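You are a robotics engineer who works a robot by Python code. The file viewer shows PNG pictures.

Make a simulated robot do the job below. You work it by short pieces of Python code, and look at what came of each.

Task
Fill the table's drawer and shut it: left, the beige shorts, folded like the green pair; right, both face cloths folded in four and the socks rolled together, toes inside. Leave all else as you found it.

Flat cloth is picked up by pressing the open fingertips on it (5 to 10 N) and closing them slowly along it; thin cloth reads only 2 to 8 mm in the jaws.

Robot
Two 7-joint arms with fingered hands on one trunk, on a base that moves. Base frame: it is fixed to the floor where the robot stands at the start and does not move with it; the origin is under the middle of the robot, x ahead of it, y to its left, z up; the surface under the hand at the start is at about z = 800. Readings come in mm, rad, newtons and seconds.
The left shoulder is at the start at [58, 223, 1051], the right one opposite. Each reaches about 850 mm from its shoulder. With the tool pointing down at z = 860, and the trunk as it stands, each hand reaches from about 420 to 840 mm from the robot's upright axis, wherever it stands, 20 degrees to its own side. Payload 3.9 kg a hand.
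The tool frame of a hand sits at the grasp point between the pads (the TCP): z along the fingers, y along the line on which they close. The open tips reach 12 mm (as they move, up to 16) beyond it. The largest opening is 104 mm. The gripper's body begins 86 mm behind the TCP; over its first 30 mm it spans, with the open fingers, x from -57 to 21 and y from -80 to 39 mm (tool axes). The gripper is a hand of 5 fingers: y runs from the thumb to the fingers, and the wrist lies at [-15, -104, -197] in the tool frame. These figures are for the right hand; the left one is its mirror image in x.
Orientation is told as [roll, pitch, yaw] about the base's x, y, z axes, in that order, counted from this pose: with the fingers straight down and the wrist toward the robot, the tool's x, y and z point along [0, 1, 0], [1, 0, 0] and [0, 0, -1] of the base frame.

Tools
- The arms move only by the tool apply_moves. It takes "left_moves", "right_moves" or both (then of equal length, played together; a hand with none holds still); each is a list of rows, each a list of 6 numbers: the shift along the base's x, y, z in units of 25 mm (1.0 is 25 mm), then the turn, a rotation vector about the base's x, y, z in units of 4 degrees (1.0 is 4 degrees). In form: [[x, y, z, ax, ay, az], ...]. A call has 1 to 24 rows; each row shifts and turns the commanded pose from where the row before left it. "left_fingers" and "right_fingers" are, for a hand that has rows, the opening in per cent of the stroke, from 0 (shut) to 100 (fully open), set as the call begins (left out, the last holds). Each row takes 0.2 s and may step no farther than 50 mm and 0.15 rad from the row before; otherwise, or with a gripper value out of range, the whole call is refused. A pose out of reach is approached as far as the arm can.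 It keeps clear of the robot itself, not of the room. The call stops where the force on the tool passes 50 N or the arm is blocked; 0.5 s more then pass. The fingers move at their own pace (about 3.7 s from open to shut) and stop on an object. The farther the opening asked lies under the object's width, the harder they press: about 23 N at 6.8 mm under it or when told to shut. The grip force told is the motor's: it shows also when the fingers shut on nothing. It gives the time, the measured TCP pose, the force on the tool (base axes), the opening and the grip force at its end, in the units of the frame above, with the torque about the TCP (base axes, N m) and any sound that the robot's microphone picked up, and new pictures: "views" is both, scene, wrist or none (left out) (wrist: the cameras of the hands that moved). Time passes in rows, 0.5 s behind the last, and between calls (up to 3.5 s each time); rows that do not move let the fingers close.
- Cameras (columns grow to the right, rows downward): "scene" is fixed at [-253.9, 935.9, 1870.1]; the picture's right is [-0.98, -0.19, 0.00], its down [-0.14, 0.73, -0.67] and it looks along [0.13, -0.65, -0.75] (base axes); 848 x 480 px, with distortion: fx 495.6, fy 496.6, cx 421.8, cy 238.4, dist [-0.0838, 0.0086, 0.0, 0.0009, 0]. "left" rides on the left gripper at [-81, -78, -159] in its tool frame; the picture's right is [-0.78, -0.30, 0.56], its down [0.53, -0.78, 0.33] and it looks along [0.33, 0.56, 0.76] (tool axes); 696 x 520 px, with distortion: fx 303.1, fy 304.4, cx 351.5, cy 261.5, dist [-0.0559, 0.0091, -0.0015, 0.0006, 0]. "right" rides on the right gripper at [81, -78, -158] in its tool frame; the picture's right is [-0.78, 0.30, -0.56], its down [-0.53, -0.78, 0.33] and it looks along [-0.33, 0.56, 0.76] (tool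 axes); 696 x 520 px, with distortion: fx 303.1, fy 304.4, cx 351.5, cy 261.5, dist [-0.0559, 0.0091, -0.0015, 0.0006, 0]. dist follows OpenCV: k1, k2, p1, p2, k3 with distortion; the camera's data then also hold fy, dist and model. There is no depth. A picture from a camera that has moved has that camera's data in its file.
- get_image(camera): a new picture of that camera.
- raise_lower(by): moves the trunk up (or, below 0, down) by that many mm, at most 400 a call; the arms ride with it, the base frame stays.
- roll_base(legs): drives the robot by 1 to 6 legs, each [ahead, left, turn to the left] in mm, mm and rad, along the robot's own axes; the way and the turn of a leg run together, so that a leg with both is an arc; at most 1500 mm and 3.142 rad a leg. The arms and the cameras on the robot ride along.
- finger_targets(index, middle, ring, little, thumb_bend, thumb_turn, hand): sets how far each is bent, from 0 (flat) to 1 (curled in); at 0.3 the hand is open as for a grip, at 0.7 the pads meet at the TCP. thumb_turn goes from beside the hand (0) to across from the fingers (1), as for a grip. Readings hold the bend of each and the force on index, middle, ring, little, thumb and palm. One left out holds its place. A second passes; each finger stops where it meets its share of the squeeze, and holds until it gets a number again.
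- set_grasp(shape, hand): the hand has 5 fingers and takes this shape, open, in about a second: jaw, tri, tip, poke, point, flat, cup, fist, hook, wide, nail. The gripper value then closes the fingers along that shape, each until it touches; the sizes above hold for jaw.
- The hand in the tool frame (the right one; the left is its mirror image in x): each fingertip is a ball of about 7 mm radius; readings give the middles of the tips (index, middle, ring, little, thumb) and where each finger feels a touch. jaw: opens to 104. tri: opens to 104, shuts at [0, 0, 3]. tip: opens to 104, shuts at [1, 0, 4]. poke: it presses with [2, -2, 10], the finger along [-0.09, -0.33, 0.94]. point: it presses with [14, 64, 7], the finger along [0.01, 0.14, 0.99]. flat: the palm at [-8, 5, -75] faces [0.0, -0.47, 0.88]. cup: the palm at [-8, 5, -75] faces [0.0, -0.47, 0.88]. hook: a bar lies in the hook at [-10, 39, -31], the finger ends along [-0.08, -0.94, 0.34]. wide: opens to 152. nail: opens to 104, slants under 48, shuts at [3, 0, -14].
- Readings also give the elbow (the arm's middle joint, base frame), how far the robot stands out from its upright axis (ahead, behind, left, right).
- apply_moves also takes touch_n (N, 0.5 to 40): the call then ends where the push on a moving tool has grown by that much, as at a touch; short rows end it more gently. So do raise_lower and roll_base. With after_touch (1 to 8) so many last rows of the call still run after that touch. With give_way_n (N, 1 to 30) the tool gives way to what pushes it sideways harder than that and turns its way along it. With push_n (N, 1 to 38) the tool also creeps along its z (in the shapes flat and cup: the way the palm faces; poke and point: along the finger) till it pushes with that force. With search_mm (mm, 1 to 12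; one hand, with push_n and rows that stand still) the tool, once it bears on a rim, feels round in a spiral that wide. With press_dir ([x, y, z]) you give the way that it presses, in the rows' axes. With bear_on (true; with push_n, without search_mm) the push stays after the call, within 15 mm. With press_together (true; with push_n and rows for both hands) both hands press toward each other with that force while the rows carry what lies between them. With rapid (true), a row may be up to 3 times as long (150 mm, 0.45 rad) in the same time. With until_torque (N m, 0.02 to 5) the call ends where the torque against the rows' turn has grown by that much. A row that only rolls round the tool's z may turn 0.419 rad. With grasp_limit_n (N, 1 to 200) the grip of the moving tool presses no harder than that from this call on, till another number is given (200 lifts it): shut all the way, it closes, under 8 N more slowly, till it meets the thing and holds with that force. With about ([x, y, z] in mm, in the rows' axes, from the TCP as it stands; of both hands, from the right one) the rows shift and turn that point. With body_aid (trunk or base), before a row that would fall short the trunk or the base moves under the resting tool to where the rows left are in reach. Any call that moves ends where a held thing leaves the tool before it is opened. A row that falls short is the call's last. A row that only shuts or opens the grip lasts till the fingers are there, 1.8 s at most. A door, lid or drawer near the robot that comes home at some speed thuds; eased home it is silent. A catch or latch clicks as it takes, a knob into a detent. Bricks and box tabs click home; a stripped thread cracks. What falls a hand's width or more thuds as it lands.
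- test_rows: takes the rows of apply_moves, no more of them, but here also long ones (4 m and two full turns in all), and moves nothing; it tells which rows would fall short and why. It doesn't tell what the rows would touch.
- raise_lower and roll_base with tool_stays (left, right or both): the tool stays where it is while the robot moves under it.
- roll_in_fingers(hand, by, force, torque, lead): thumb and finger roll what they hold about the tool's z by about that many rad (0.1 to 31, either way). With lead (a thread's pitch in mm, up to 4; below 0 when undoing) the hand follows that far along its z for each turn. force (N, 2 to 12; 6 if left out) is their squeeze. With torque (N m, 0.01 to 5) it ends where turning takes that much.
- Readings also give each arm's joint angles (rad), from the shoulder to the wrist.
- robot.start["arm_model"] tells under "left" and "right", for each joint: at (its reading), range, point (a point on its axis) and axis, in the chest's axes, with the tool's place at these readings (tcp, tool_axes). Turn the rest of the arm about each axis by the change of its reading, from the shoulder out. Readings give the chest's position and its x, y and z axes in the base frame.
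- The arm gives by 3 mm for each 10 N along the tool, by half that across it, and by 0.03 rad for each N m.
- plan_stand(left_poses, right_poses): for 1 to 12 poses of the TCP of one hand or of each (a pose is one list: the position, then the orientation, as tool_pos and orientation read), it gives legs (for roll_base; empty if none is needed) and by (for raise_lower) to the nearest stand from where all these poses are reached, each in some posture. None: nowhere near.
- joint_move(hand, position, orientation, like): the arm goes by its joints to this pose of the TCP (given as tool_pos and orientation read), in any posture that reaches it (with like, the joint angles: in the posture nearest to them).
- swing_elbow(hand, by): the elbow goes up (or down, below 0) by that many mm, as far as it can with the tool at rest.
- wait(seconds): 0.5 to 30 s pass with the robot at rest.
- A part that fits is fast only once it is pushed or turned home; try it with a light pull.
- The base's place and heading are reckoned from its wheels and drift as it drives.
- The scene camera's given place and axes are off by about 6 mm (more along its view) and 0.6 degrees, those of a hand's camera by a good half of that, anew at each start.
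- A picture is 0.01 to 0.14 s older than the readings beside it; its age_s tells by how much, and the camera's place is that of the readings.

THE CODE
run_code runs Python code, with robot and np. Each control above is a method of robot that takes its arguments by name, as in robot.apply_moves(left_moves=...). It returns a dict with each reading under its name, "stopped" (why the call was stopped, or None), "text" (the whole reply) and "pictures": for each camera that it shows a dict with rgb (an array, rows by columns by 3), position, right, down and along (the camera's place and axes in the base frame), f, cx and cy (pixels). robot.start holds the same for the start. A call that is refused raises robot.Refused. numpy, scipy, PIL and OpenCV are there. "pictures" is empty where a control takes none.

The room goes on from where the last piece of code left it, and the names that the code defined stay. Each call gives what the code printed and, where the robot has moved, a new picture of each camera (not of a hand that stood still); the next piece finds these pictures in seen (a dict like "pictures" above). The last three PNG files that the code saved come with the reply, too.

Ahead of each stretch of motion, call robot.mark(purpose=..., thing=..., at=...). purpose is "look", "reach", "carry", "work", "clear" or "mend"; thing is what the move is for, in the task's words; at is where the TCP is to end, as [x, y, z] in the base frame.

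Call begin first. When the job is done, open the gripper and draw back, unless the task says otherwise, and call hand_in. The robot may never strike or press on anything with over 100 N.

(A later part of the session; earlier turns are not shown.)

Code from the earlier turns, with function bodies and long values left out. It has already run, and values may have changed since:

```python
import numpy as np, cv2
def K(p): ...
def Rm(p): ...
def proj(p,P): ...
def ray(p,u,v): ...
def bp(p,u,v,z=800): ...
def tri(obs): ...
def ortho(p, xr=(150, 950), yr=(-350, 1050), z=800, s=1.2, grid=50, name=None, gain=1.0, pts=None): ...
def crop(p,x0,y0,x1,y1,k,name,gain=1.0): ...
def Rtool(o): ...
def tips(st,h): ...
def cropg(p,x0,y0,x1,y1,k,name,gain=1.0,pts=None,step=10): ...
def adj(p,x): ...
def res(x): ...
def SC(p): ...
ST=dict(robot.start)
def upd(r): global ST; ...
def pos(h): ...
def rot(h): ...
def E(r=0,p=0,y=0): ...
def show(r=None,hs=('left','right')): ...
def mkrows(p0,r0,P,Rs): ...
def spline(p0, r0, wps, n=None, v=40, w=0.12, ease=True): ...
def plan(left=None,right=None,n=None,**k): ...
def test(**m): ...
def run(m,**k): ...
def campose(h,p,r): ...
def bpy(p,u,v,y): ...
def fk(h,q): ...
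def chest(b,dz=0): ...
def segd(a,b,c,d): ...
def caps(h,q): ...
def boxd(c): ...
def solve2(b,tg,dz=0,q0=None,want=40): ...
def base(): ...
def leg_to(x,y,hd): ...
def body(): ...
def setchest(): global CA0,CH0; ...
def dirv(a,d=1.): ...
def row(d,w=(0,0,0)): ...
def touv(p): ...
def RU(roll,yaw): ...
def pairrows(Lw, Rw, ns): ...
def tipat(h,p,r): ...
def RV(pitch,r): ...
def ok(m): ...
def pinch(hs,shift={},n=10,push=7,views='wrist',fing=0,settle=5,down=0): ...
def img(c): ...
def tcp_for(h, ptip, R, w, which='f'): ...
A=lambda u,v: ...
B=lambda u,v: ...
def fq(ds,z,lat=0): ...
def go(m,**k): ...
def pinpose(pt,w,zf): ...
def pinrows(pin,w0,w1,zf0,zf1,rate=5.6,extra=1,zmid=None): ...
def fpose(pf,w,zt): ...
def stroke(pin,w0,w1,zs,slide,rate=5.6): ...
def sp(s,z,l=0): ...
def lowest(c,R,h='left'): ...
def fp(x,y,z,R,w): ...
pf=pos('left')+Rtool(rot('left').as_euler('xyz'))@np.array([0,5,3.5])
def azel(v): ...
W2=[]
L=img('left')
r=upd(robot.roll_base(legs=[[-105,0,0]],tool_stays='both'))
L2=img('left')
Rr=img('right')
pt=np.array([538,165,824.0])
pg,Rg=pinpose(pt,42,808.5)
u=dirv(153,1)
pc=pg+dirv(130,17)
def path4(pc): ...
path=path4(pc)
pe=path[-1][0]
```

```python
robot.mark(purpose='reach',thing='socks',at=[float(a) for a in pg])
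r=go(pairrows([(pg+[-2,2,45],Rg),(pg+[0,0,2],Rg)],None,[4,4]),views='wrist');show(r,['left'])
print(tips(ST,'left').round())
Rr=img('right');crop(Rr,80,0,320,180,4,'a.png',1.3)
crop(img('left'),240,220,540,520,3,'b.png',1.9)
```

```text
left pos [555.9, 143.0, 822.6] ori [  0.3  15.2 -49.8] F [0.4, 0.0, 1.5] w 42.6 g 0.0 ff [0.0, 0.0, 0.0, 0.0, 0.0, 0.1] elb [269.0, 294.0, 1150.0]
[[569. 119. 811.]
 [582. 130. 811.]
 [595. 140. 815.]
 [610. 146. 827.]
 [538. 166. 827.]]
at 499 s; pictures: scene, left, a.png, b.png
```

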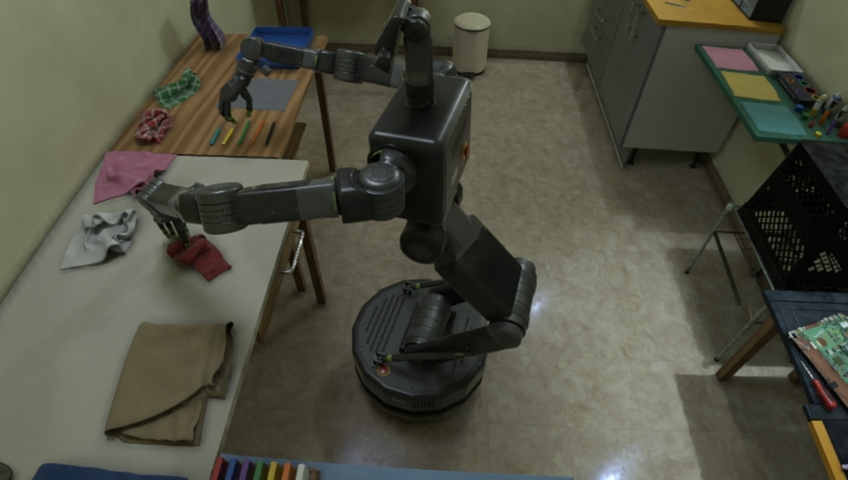

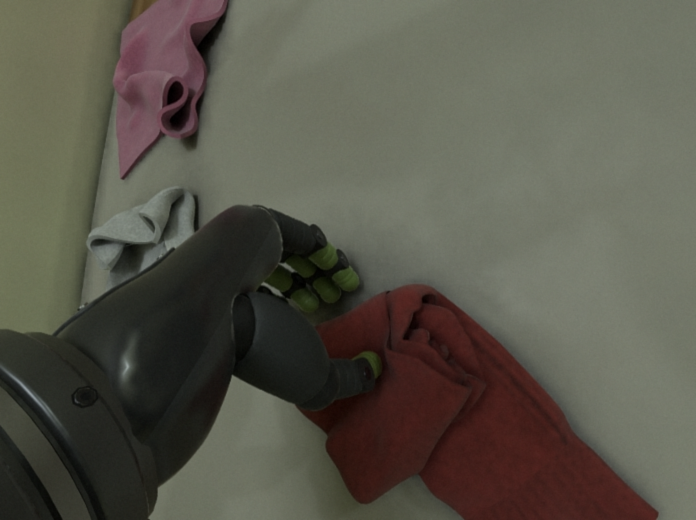

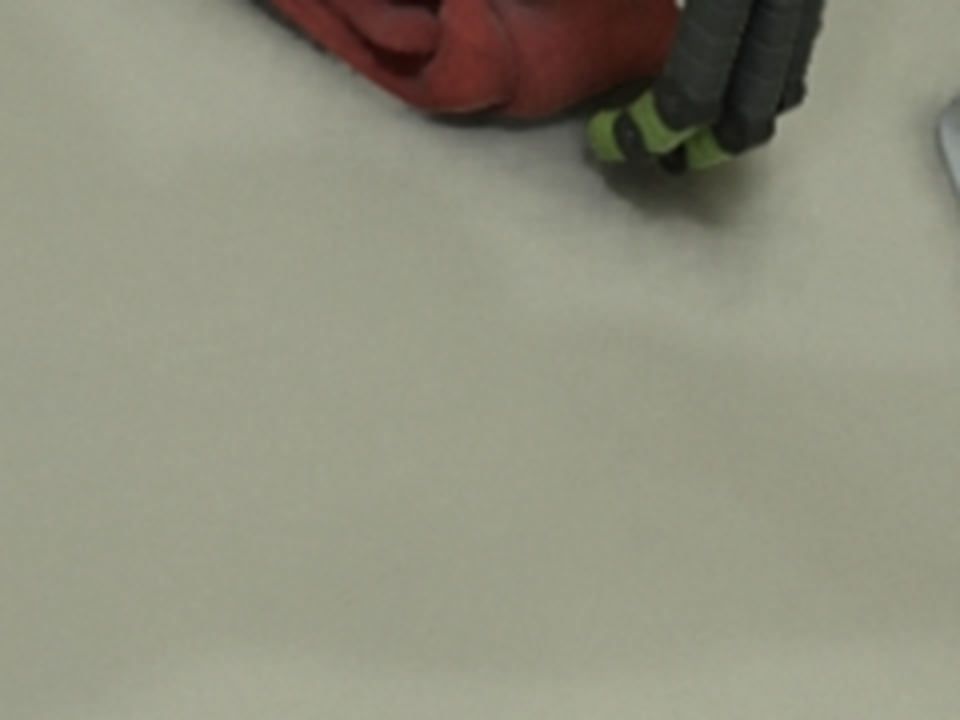

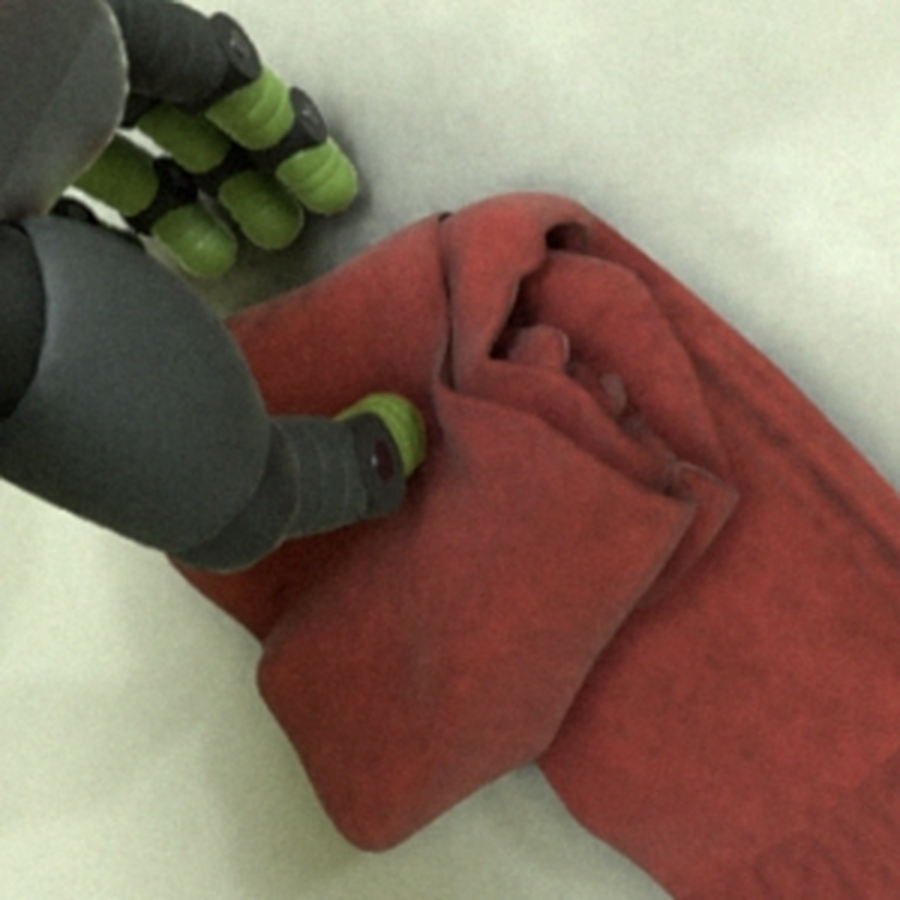

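```python
robot.mark(purpose='work',thing='socks',at=[float(a) for a in pe])
r=pinch(['left'],shift={'left':dirv(130,17)},n=7,push=5,settle=4)
print(tips(ST,'left').round())
pc=pos('left');pc[2]=814
path=path4(pc)
r=go(pairrows([(pc+u*3+[0,0,28],E(0,10,-49))]+path[:2],None,[2,2,4]),views='wrist');show(r,['left']);print(ST['left_joint angles'])
Rr=img('right');crop(Rr,80,0,320,180,4,'a.png',1.3)
crop(img('left'),280,220,696,520,2.4,'b.png',1.9)
S=SC(img('scene'));crop(S,130,190,270,310,7,'c.png',1.5)
```

```text
left pos [556.6, 142.5, 818.8] ori [  0.3  15.3 -49.8] F [0.3, 0.1, 3.2] w 39.9 g 0.1 ff [0.0, 0.0, 0.1, 0.0, 0.1, 0.0] elb [269.0, 292.0, 1147.0]
left pos [545.8, 154.8, 819.4] ori [  0.3  15.1 -49.8] F [1.4, -0.6, 5.4] w 0.0 g 23.5 ff [0.1, 0.0, 0.1, 0.0, 0.0, 0.0] elb [263.0, 310.0, 1153.0]
[[542. 150. 815.]
 [551. 160. 814.]
 [567. 173. 820.]
 [582. 178. 831.]
 [536. 165. 821.]]
left pos [509.1, 174.7, 895.7] ori [ -0.3 -23.8 -40. ] F [0.5, 0.6, 0.1] w 0.0 g 23.9 ff [0.0, 0.0, 0.0, 0.0, 0.1, 0.1] elb [159.0, 455.0, 1168.0]
[1.74, 1.087, -2.128, 1.653, 1.93, -0.058, -0.344]
at 506 s; pictures: scene, left, a.png, b.png, c.png
```

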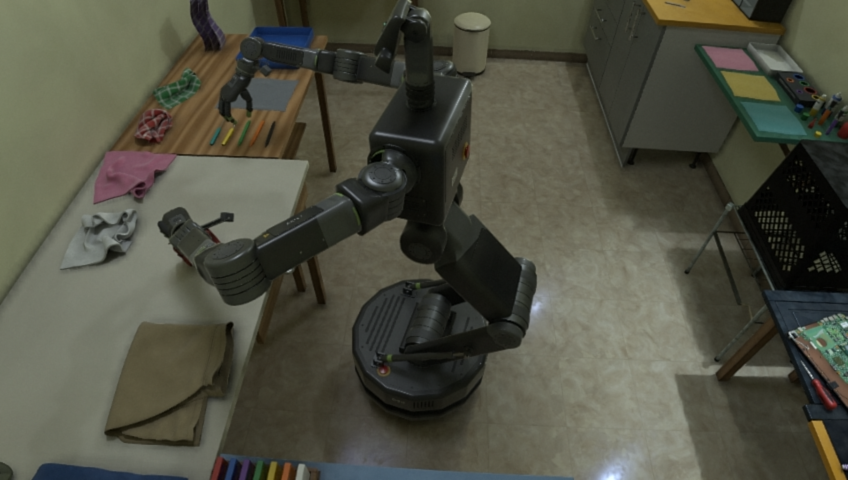

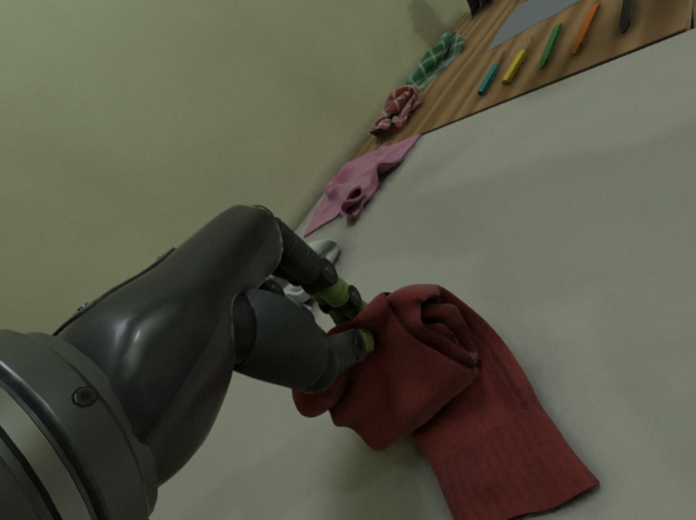

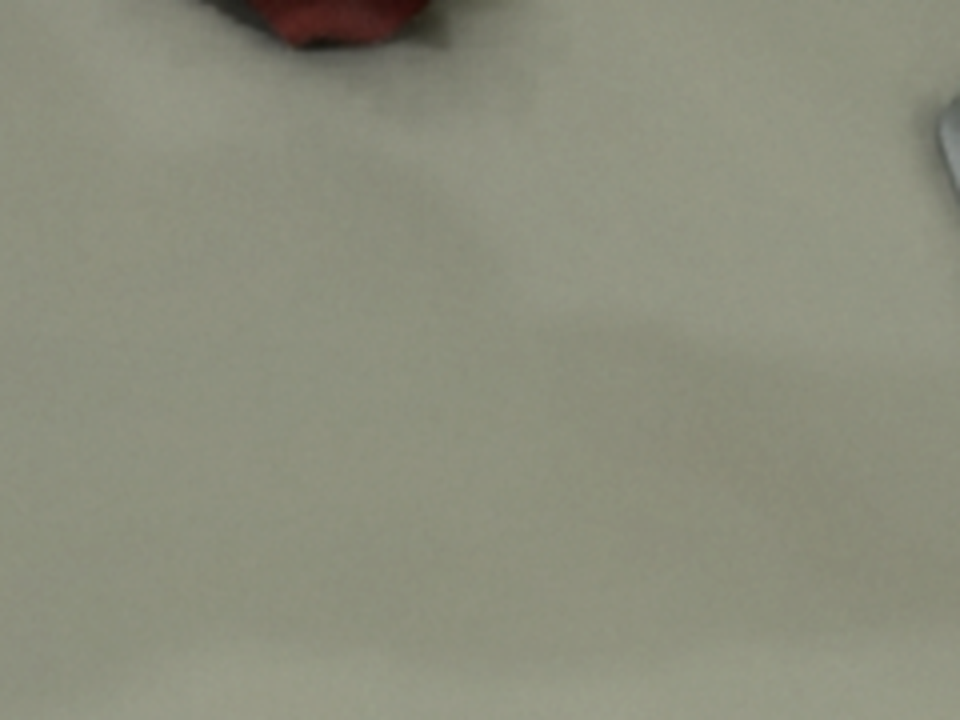

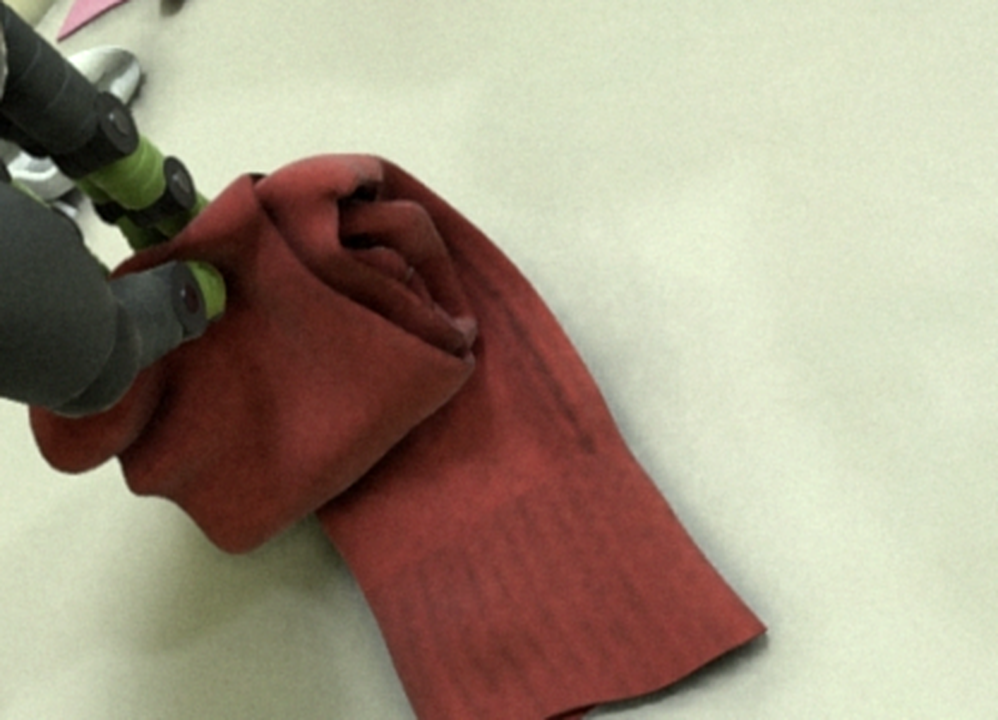

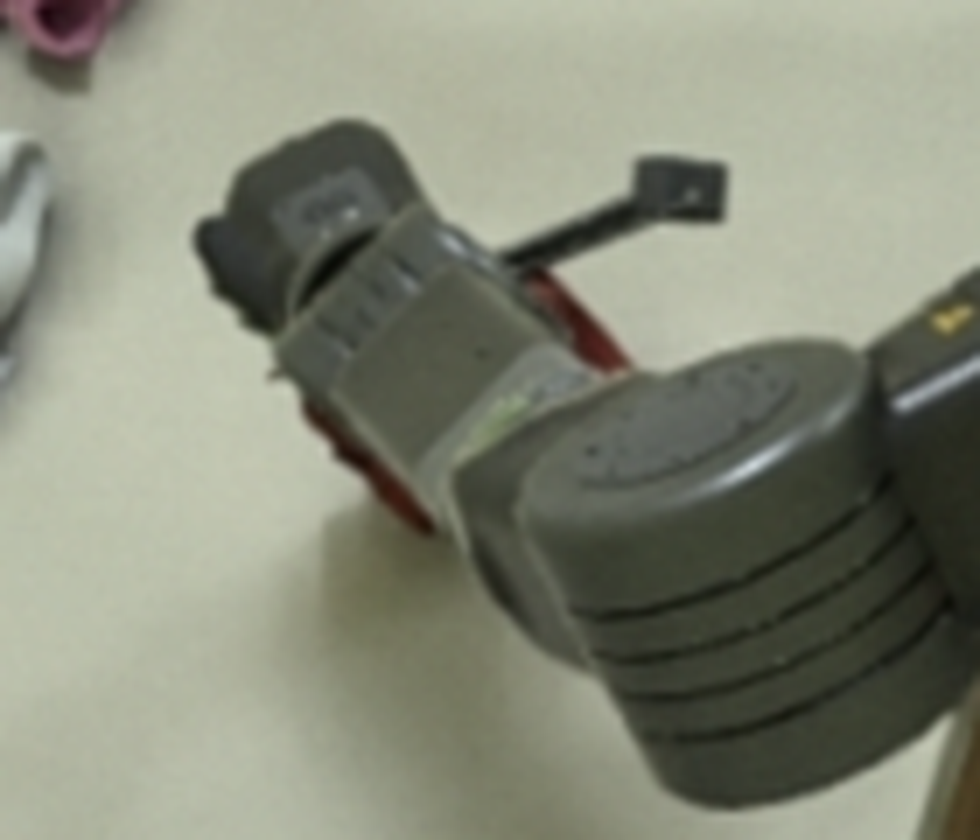

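```python
L=img('left');print('cuff corner',bp(L,599,484,812).round())
r=go(pairrows([(pc+u*70+[0,0,84],E(0,-48,-33))],None,[5]),views='wrist');show(r,['left']);print(ST['left_joint angles'])
L=img('left')
crop(L,280,220,696,520,2.4,'b.png',1.9)
ortho(L,(340,600),(80,320),812,3,name='a.png',gain=1.6)
S=SC(img('scene'));crop(S,130,190,270,310,7,'c.png',1.5)
```

```text
cuff corner [392. 180. 812.]
left pos [483.4, 186.5, 899.1] ori [  0.  -48.2 -33. ] F [0.5, 0.3, 0.2] w 0.0 g 23.0 ff [0.1, 0.0, 0.0, 0.1, 0.0, 0.0] elb [125.0, 477.0, 1135.0]
[1.518, 1.206, -2.129, 1.794, 1.778, 0.581, -0.339]
at 508 s; pictures: scene, left, b.png, a.png, c.png
```

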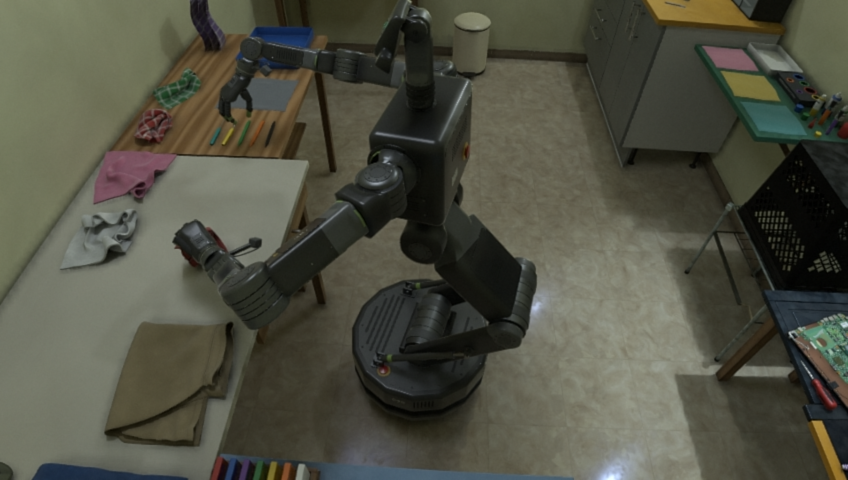

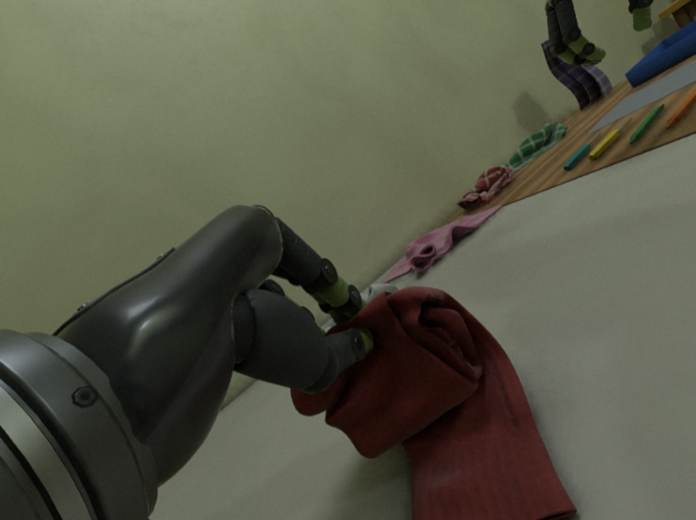

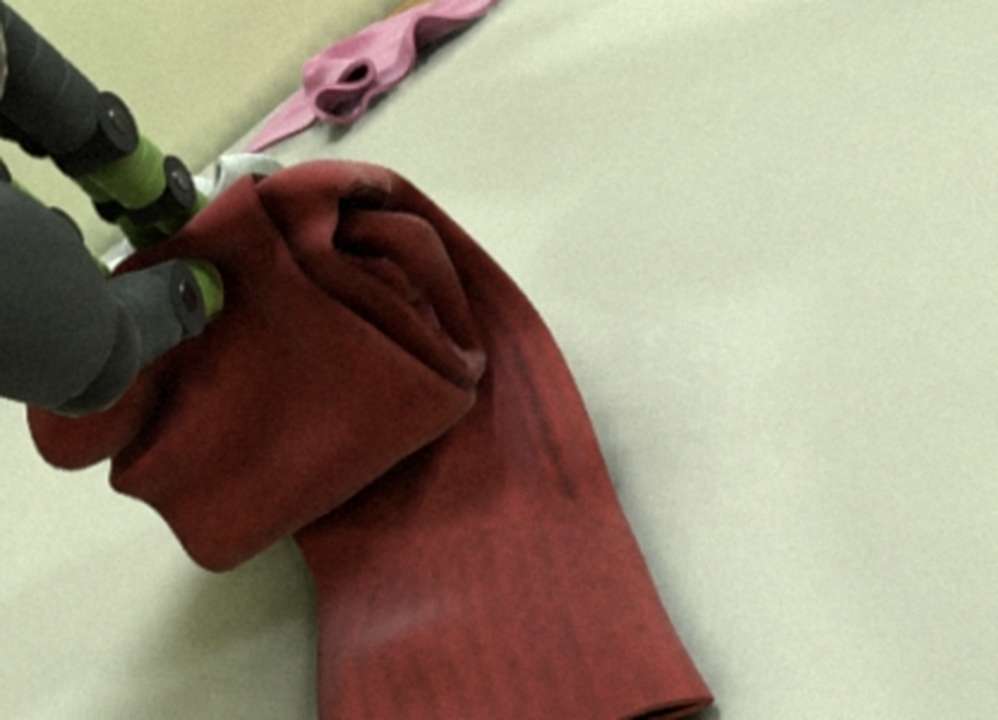

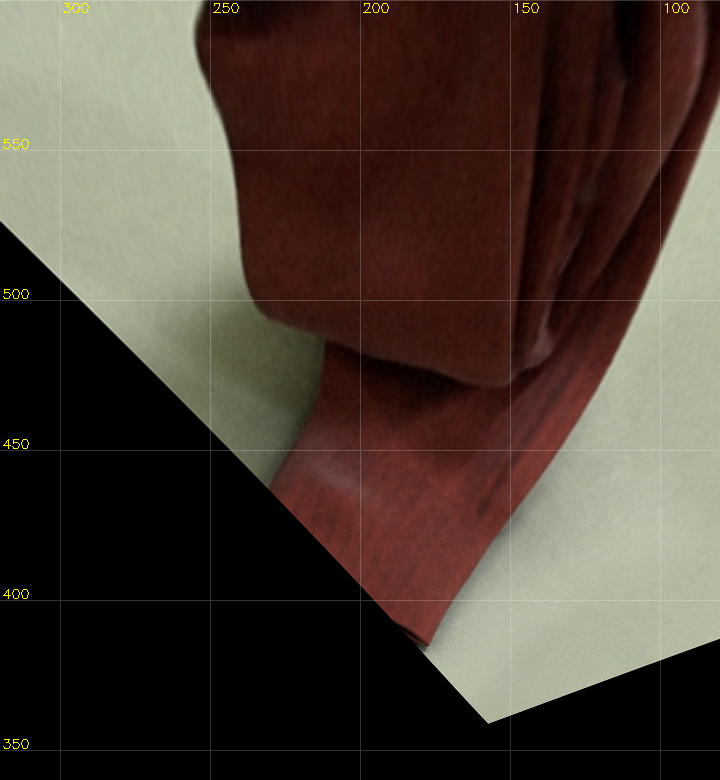

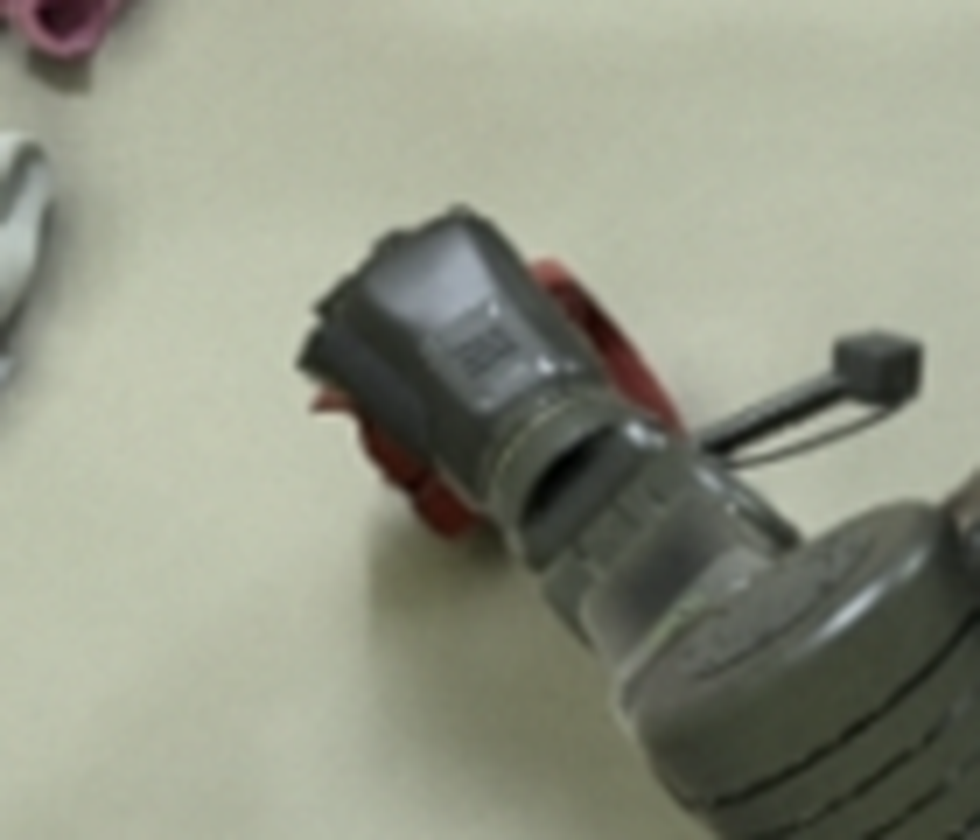

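```python
W=[(np.array([476,186,889.]),E(0,-60,-31)),(np.array([462,189,875.]),E(0,-66,-29)),(np.array([442,196,867.]),E(0,-62,-28))]
for w in W: print(lowest(*w))
r=go(pairrows(W,None,[3,2,3]),views='wrist');show(r,['left']);print(ST['left_joint angles'])
L=img('left')
crop(L,280,220,696,520,2.4,'b.png',1.9)
S=SC(img('scene'));crop(S,130,190,270,310,7,'c.png',1.5)
```

```text
{'wrist': (292, 313, 849), 'j6': (248, 345, 835), 'cam': (282, 207, 872), 'knI': (432, 200, 947), 'knL': (457, 255, 945), 'pipI': (464, 185, 932), 'pipL': (482, 233, 930), 'back': (378, 261, 898), 'thumb': (412, 218, 858)}
{'wrist': (274, 309, 812), 'j6': (230, 340, 792), 'cam': (267, 203, 840), 'knI': (411, 205, 928), 'knL': (434, 261, 925), 'pipI': (446, 190, 917), 'pipL': (462, 239, 914), 'back': (358, 263, 871), 'thumb': (398, 218, 837)}
{'wrist': (252, 313, 819), 'j6': (206, 343, 804), 'cam': (247, 207, 844), 'knI': (395, 209, 923), 'knL': (417, 265, 921), 'pipI': (429, 195, 910), 'pipL': (444, 244, 907), 'back': (339, 267, 872), 'thumb': (376, 224, 834)}
left pos [442.0, 195.7, 865.5] ori [  0.3 -61.9 -28.4] F [0.5, 0.3, 0.3] w 0.0 g 22.7 ff [0.0, 0.0, 0.1, 0.0, 0.1, 0.0] elb [125.0, 471.0, 1094.0]
[1.234, 1.161, -2.112, 1.768, 1.684, 1.07, -0.384]
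at 510 s; pictures: scene, left, b.png, c.png
```

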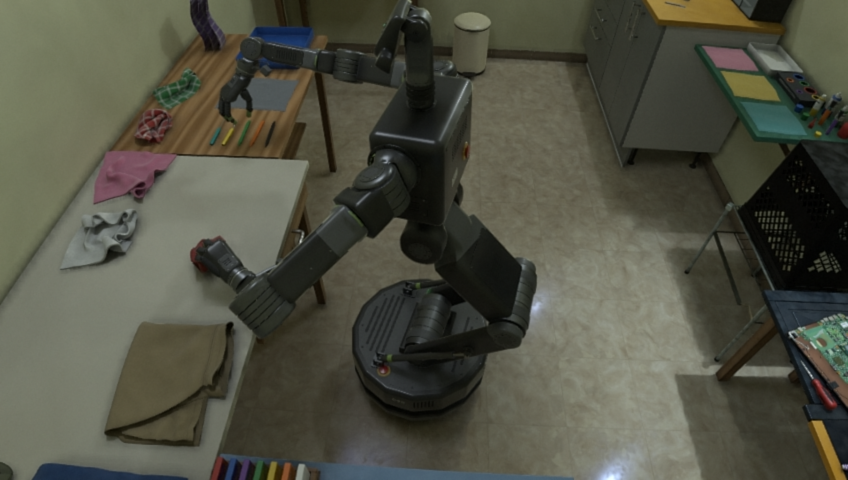

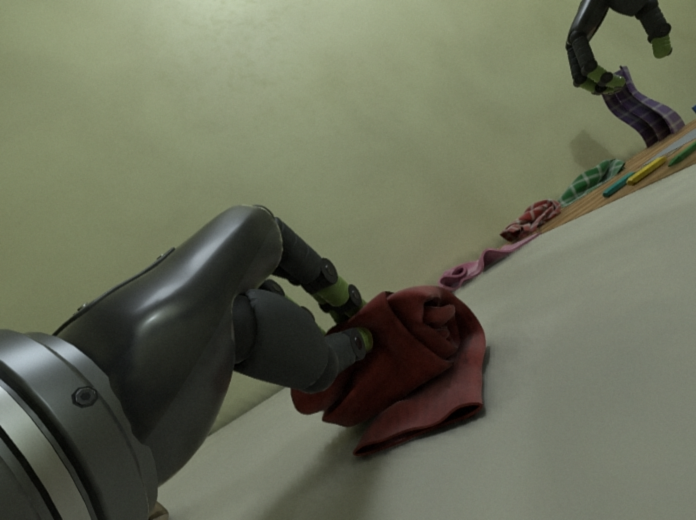

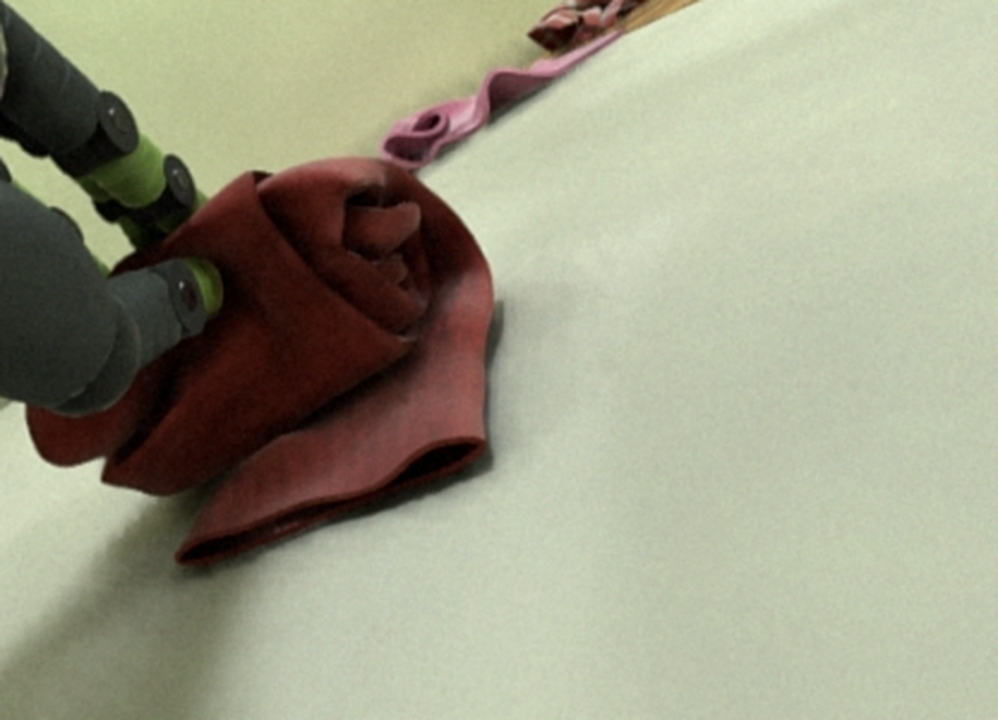

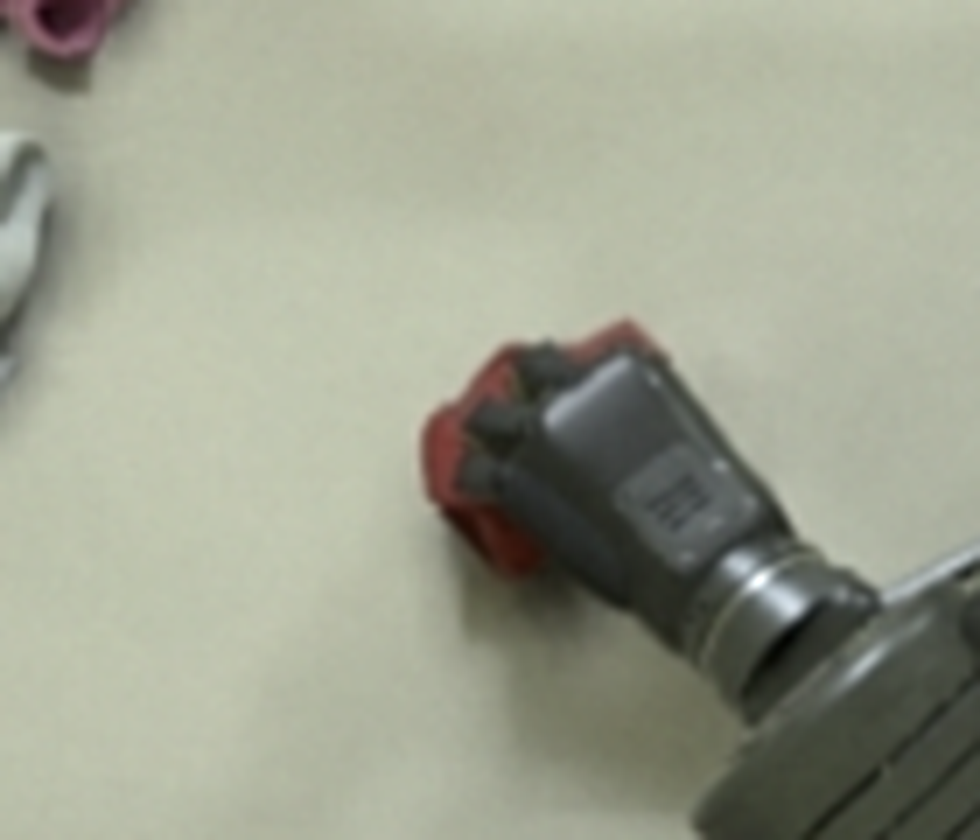

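```python
c1=bp(L,482,405,810);c2=bp(L,354,453,805);print(c1.round(),c2.round())
W=[(np.array([420,204,855.]),E(0,-54,-27)),(np.array([406,210,840.]),E(0,-46,-27))]
for w in W: print(lowest(*w))
r=go(pairrows(W,None,[3,3]),views='wrist');show(r,['left']);print(ST['left_joint angles'])
L=img('left')
crop(L,280,220,696,520,2.4,'b.png',1.9)
S=SC(img('scene'));crop(S,150,200,290,320,7,'c.png',1.5)
```

```text
[373. 174. 810.] [421. 235. 805.]
{'wrist': (230, 317, 838), 'j6': (183, 346, 830), 'cam': (227, 211, 857), 'knI': (382, 211, 917), 'knL': (403, 268, 916), 'pipI': (414, 200, 899), 'pipL': (428, 249, 898), 'back': (322, 270, 877), 'thumb': (352, 232, 832)}
{'wrist': (222, 320, 854), 'j6': (175, 349, 853), 'cam': (219, 214, 866), 'knI': (378, 212, 906), 'knL': (399, 269, 906), 'pipI': (406, 202, 884), 'pipL': (420, 251, 884), 'back': (317, 272, 877), 'thumb': (338, 238, 827)}
left pos [406.2, 209.5, 840.7] ori [  0.  -46.1 -26.8] F [0.3, 0.4, 0.6] w 0.0 g 23.2 ff [0.1, 0.0, 0.0, 0.1, 0.0, 0.0] elb [90.0, 493.0, 1115.0]
[1.283, 1.302, -2.112, 1.95, 1.873, 0.784, -0.572]
at 512 s; pictures: scene, left, b.png, c.png
```

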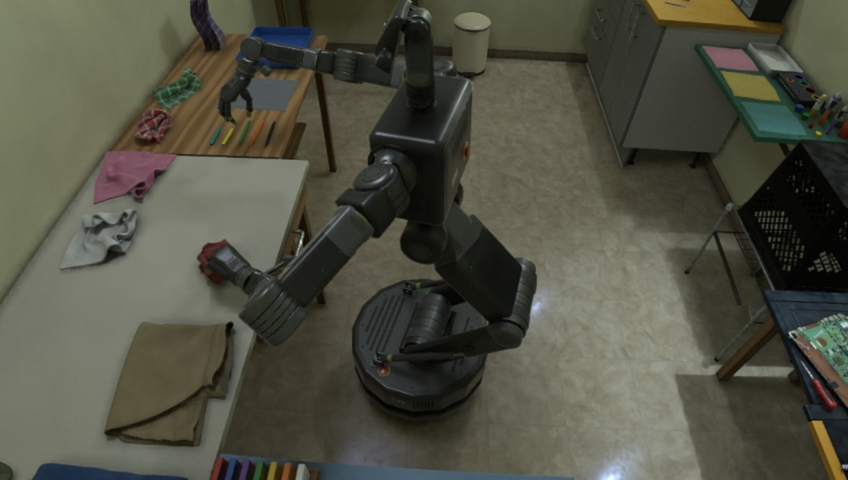

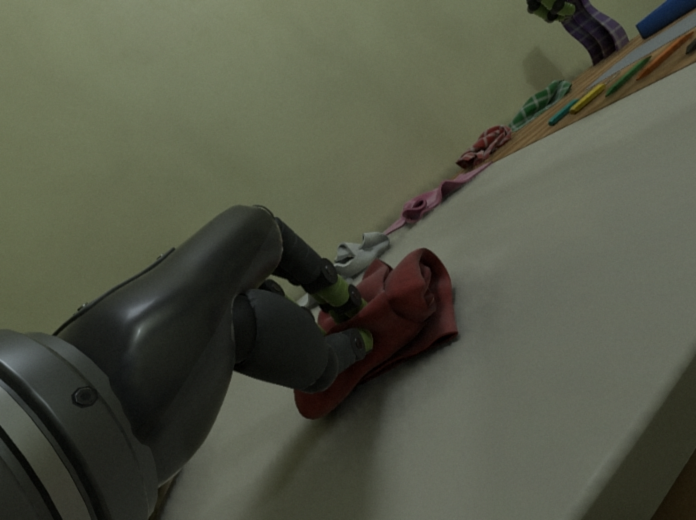

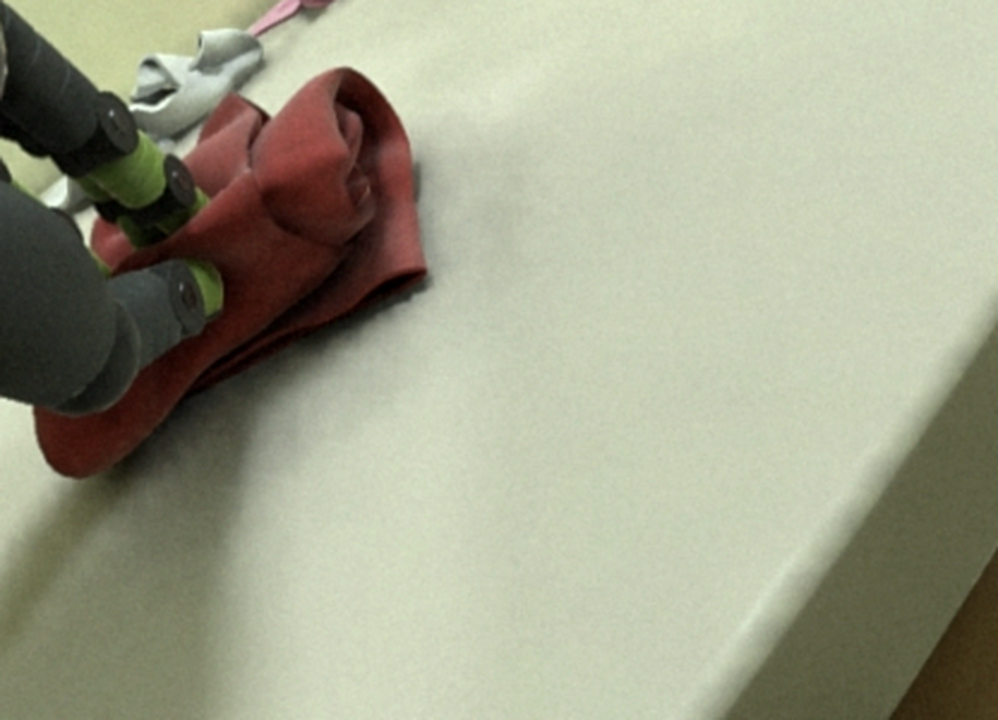

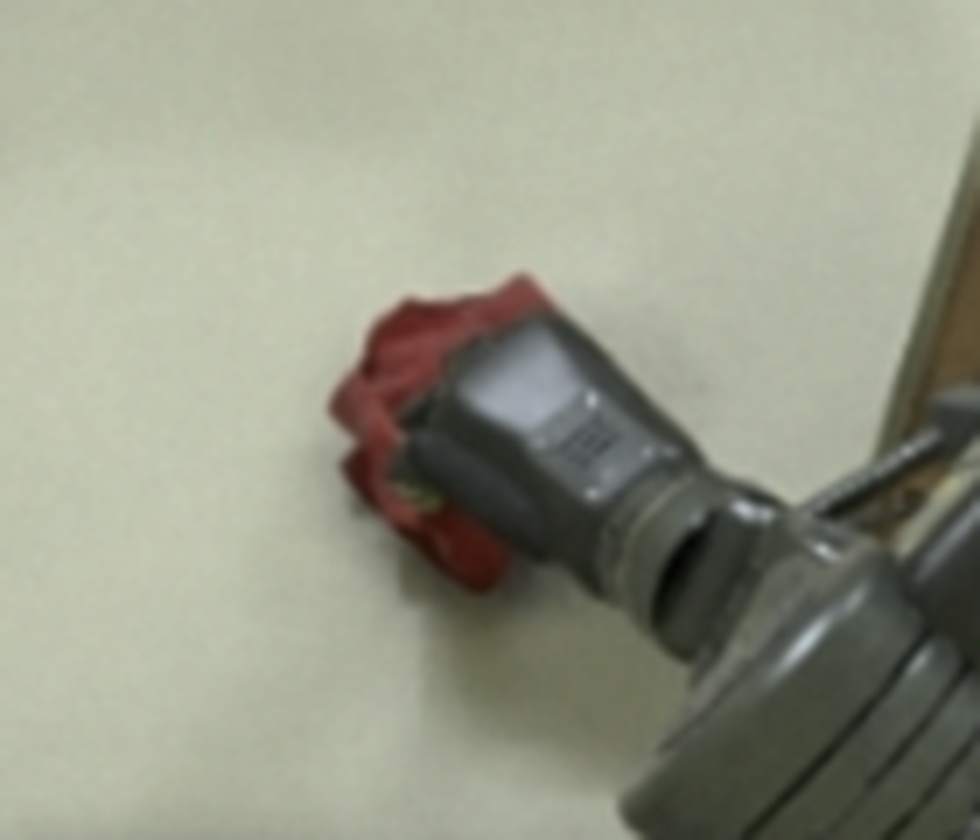

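```python
p1=np.array([397,213,833.]);R1=E(0,-40,-27)
pf=p1+Rtool(R1.as_euler('xyz'))@np.array([0,8,3.5])
r=go(pairrows([(p1,R1)],None,[3]));show(r,['left'])
best=None
for y1,y2 in [(-28,-30),(-30,-36),(-32,-42),(-34,-48),(-36,-52)]:
    W2=[]
    for w,pit,y,dz in [(8,-27,y1,1),(16,-13,y2,7),(24,-2,y2,20)]:
        R=E(0,pit,y);W2.append((tcp_for('left',pf+[0,0,dz],R,w,'f'),R))
    W2.append((np.array([415,200,915.]),E(0,6,-30)))
    m=pairrows(W2,None,[3,3,2,4]);t=robot.test_rows(**m)['text'];print(y1,y2,t[:80].split('\n')[0])
    if 'fall short' not in t:
        if best is not None: best=m;break
        best=m
robot.mark(purpose='clear',thing='socks',at=[415,200,915])
r=go(best,left_fingers=45,views='wrist');show(r,['left']);print(ST['left_joint angles'])
L=img('left')
ortho(L,(300,560),(80,320),825,3.6,name='a.png',gain=1.6)
crop(L,280,200,520,440,4,'b.png',1.8)
S=SC(img('scene'));crop(S,160,210,280,310,8,'c.png',1.5)
```

```text
left pos [396.7, 213.6, 833.1] ori [  0.1 -40.  -27.4] F [0.9, -0.2, 1.5] w 0.0 g 23.1 ff [0.1, 0.1, 0.0, 0.1, 0.0, 0.0] elb [81.0, 499.0, 1122.0]
-28 -30 left hand would fall short: row 6, 7, 8, 9, 10, 11, 12 (row 6: joint 3, 5 at its
-30 -36 left hand would fall short: row 6, 7, 8, 9, 10, 11, 12 (row 6: joint 3, 5 at its
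-32 -42 left hand would fall short: row 6, 7, 8, 9, 10, 11, 12 (row 6: joint 3, 5 at its
-34 -48 every row is in reach
-36 -52 every row is in reach
left pos [415.3, 200.0, 914.9] ori [  0.    6.  -29.9] F [0.4, 0.2, 0.2] w 47.0 g 0.0 ff [0.1, 0.0, 0.0, 0.0, 0.0, 0.0] elb [144.0, 462.0, 1205.0]
[1.979, 1.121, -2.136, 1.901, 1.396, -0.794, 0.468]
at 517 s; pictures: scene, left, a.png, b.png, c.png
```

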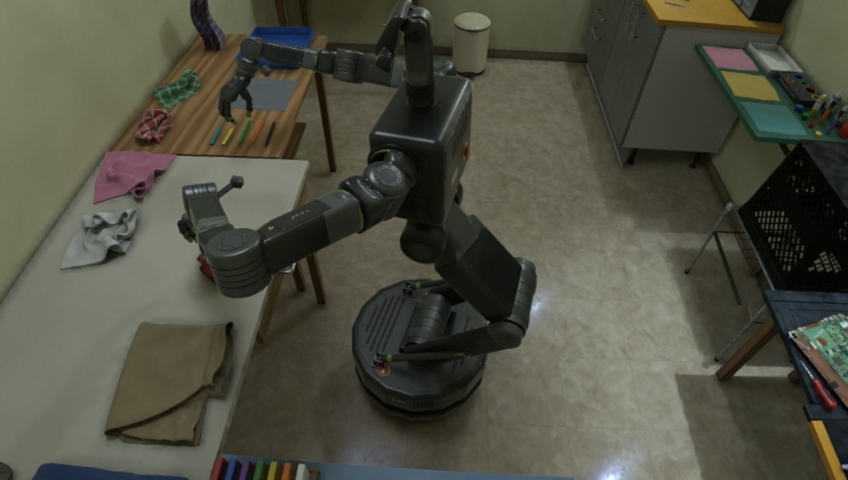

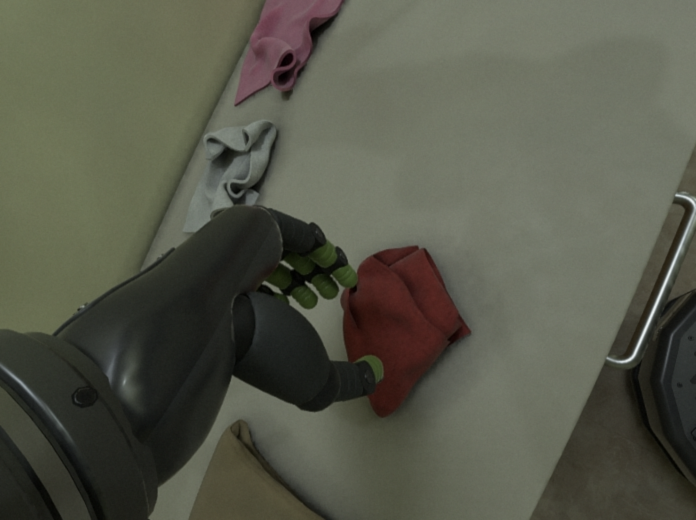

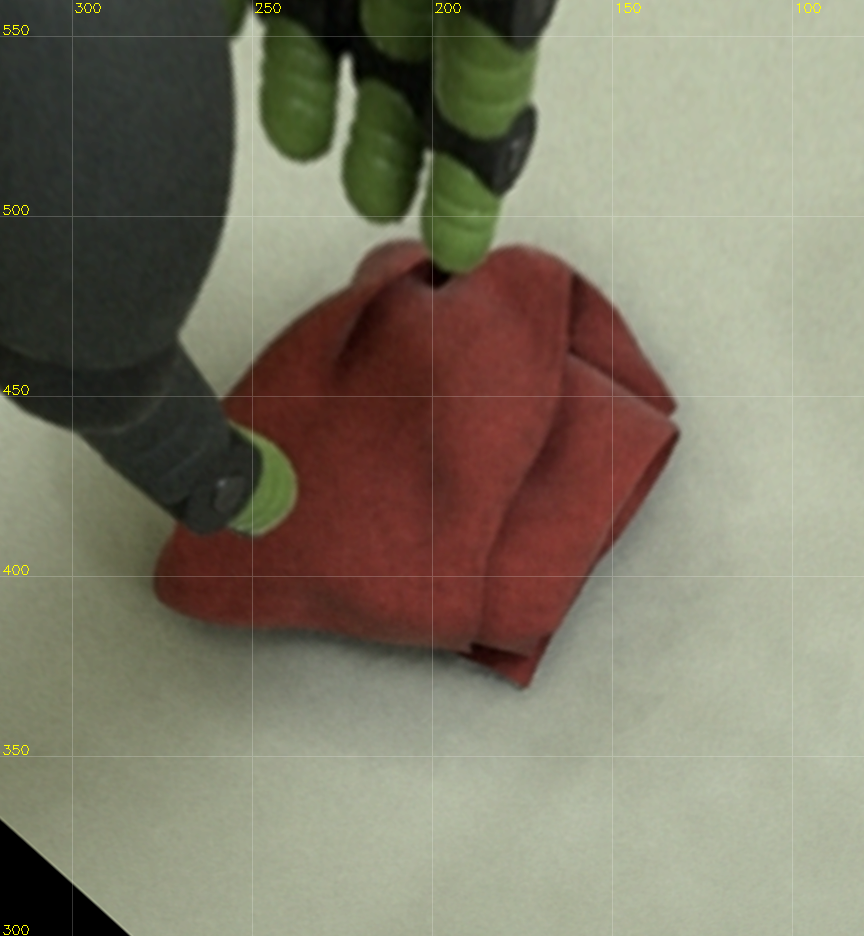

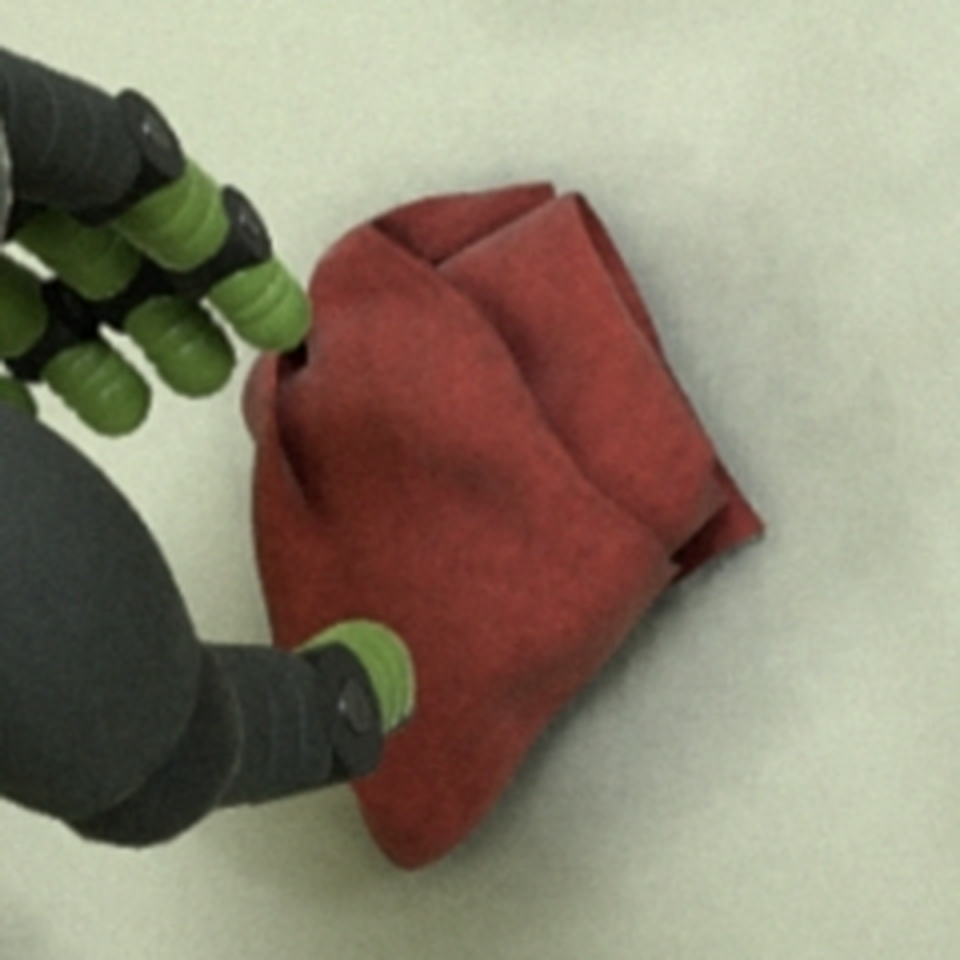

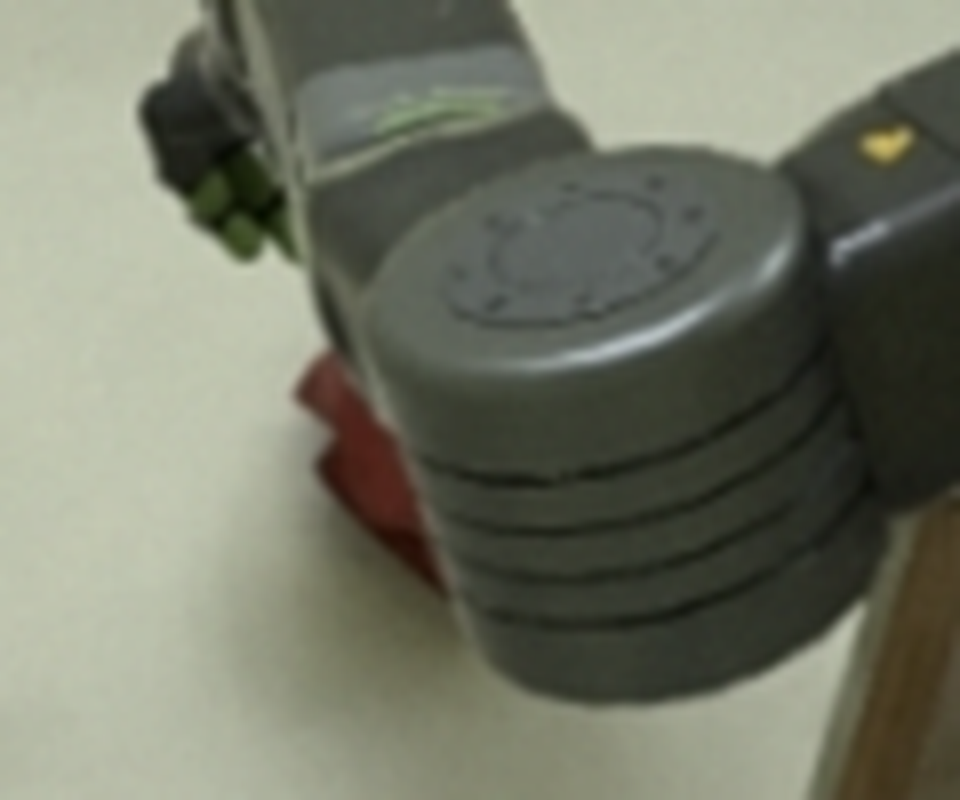

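```python
LH=L
crop(L,576,170,696,390,4.5,'a.png',1.5)
Rr=img('right')
ortho(Rr,(680,1100),(-260,360),810,1.8,name='b.png',gain=1.3)
ortho(L,(680,1100),(-260,360),810,1.8,name='c.png',gain=1.5)
print(proj(S,np.array([[260,-20,730],[245,130,730]])))
```

```text
[[309.51956832 231.88657876]
 [297.42929382 270.10966698]]
at 517 s; pictures: a.png, b.png, c.png
```

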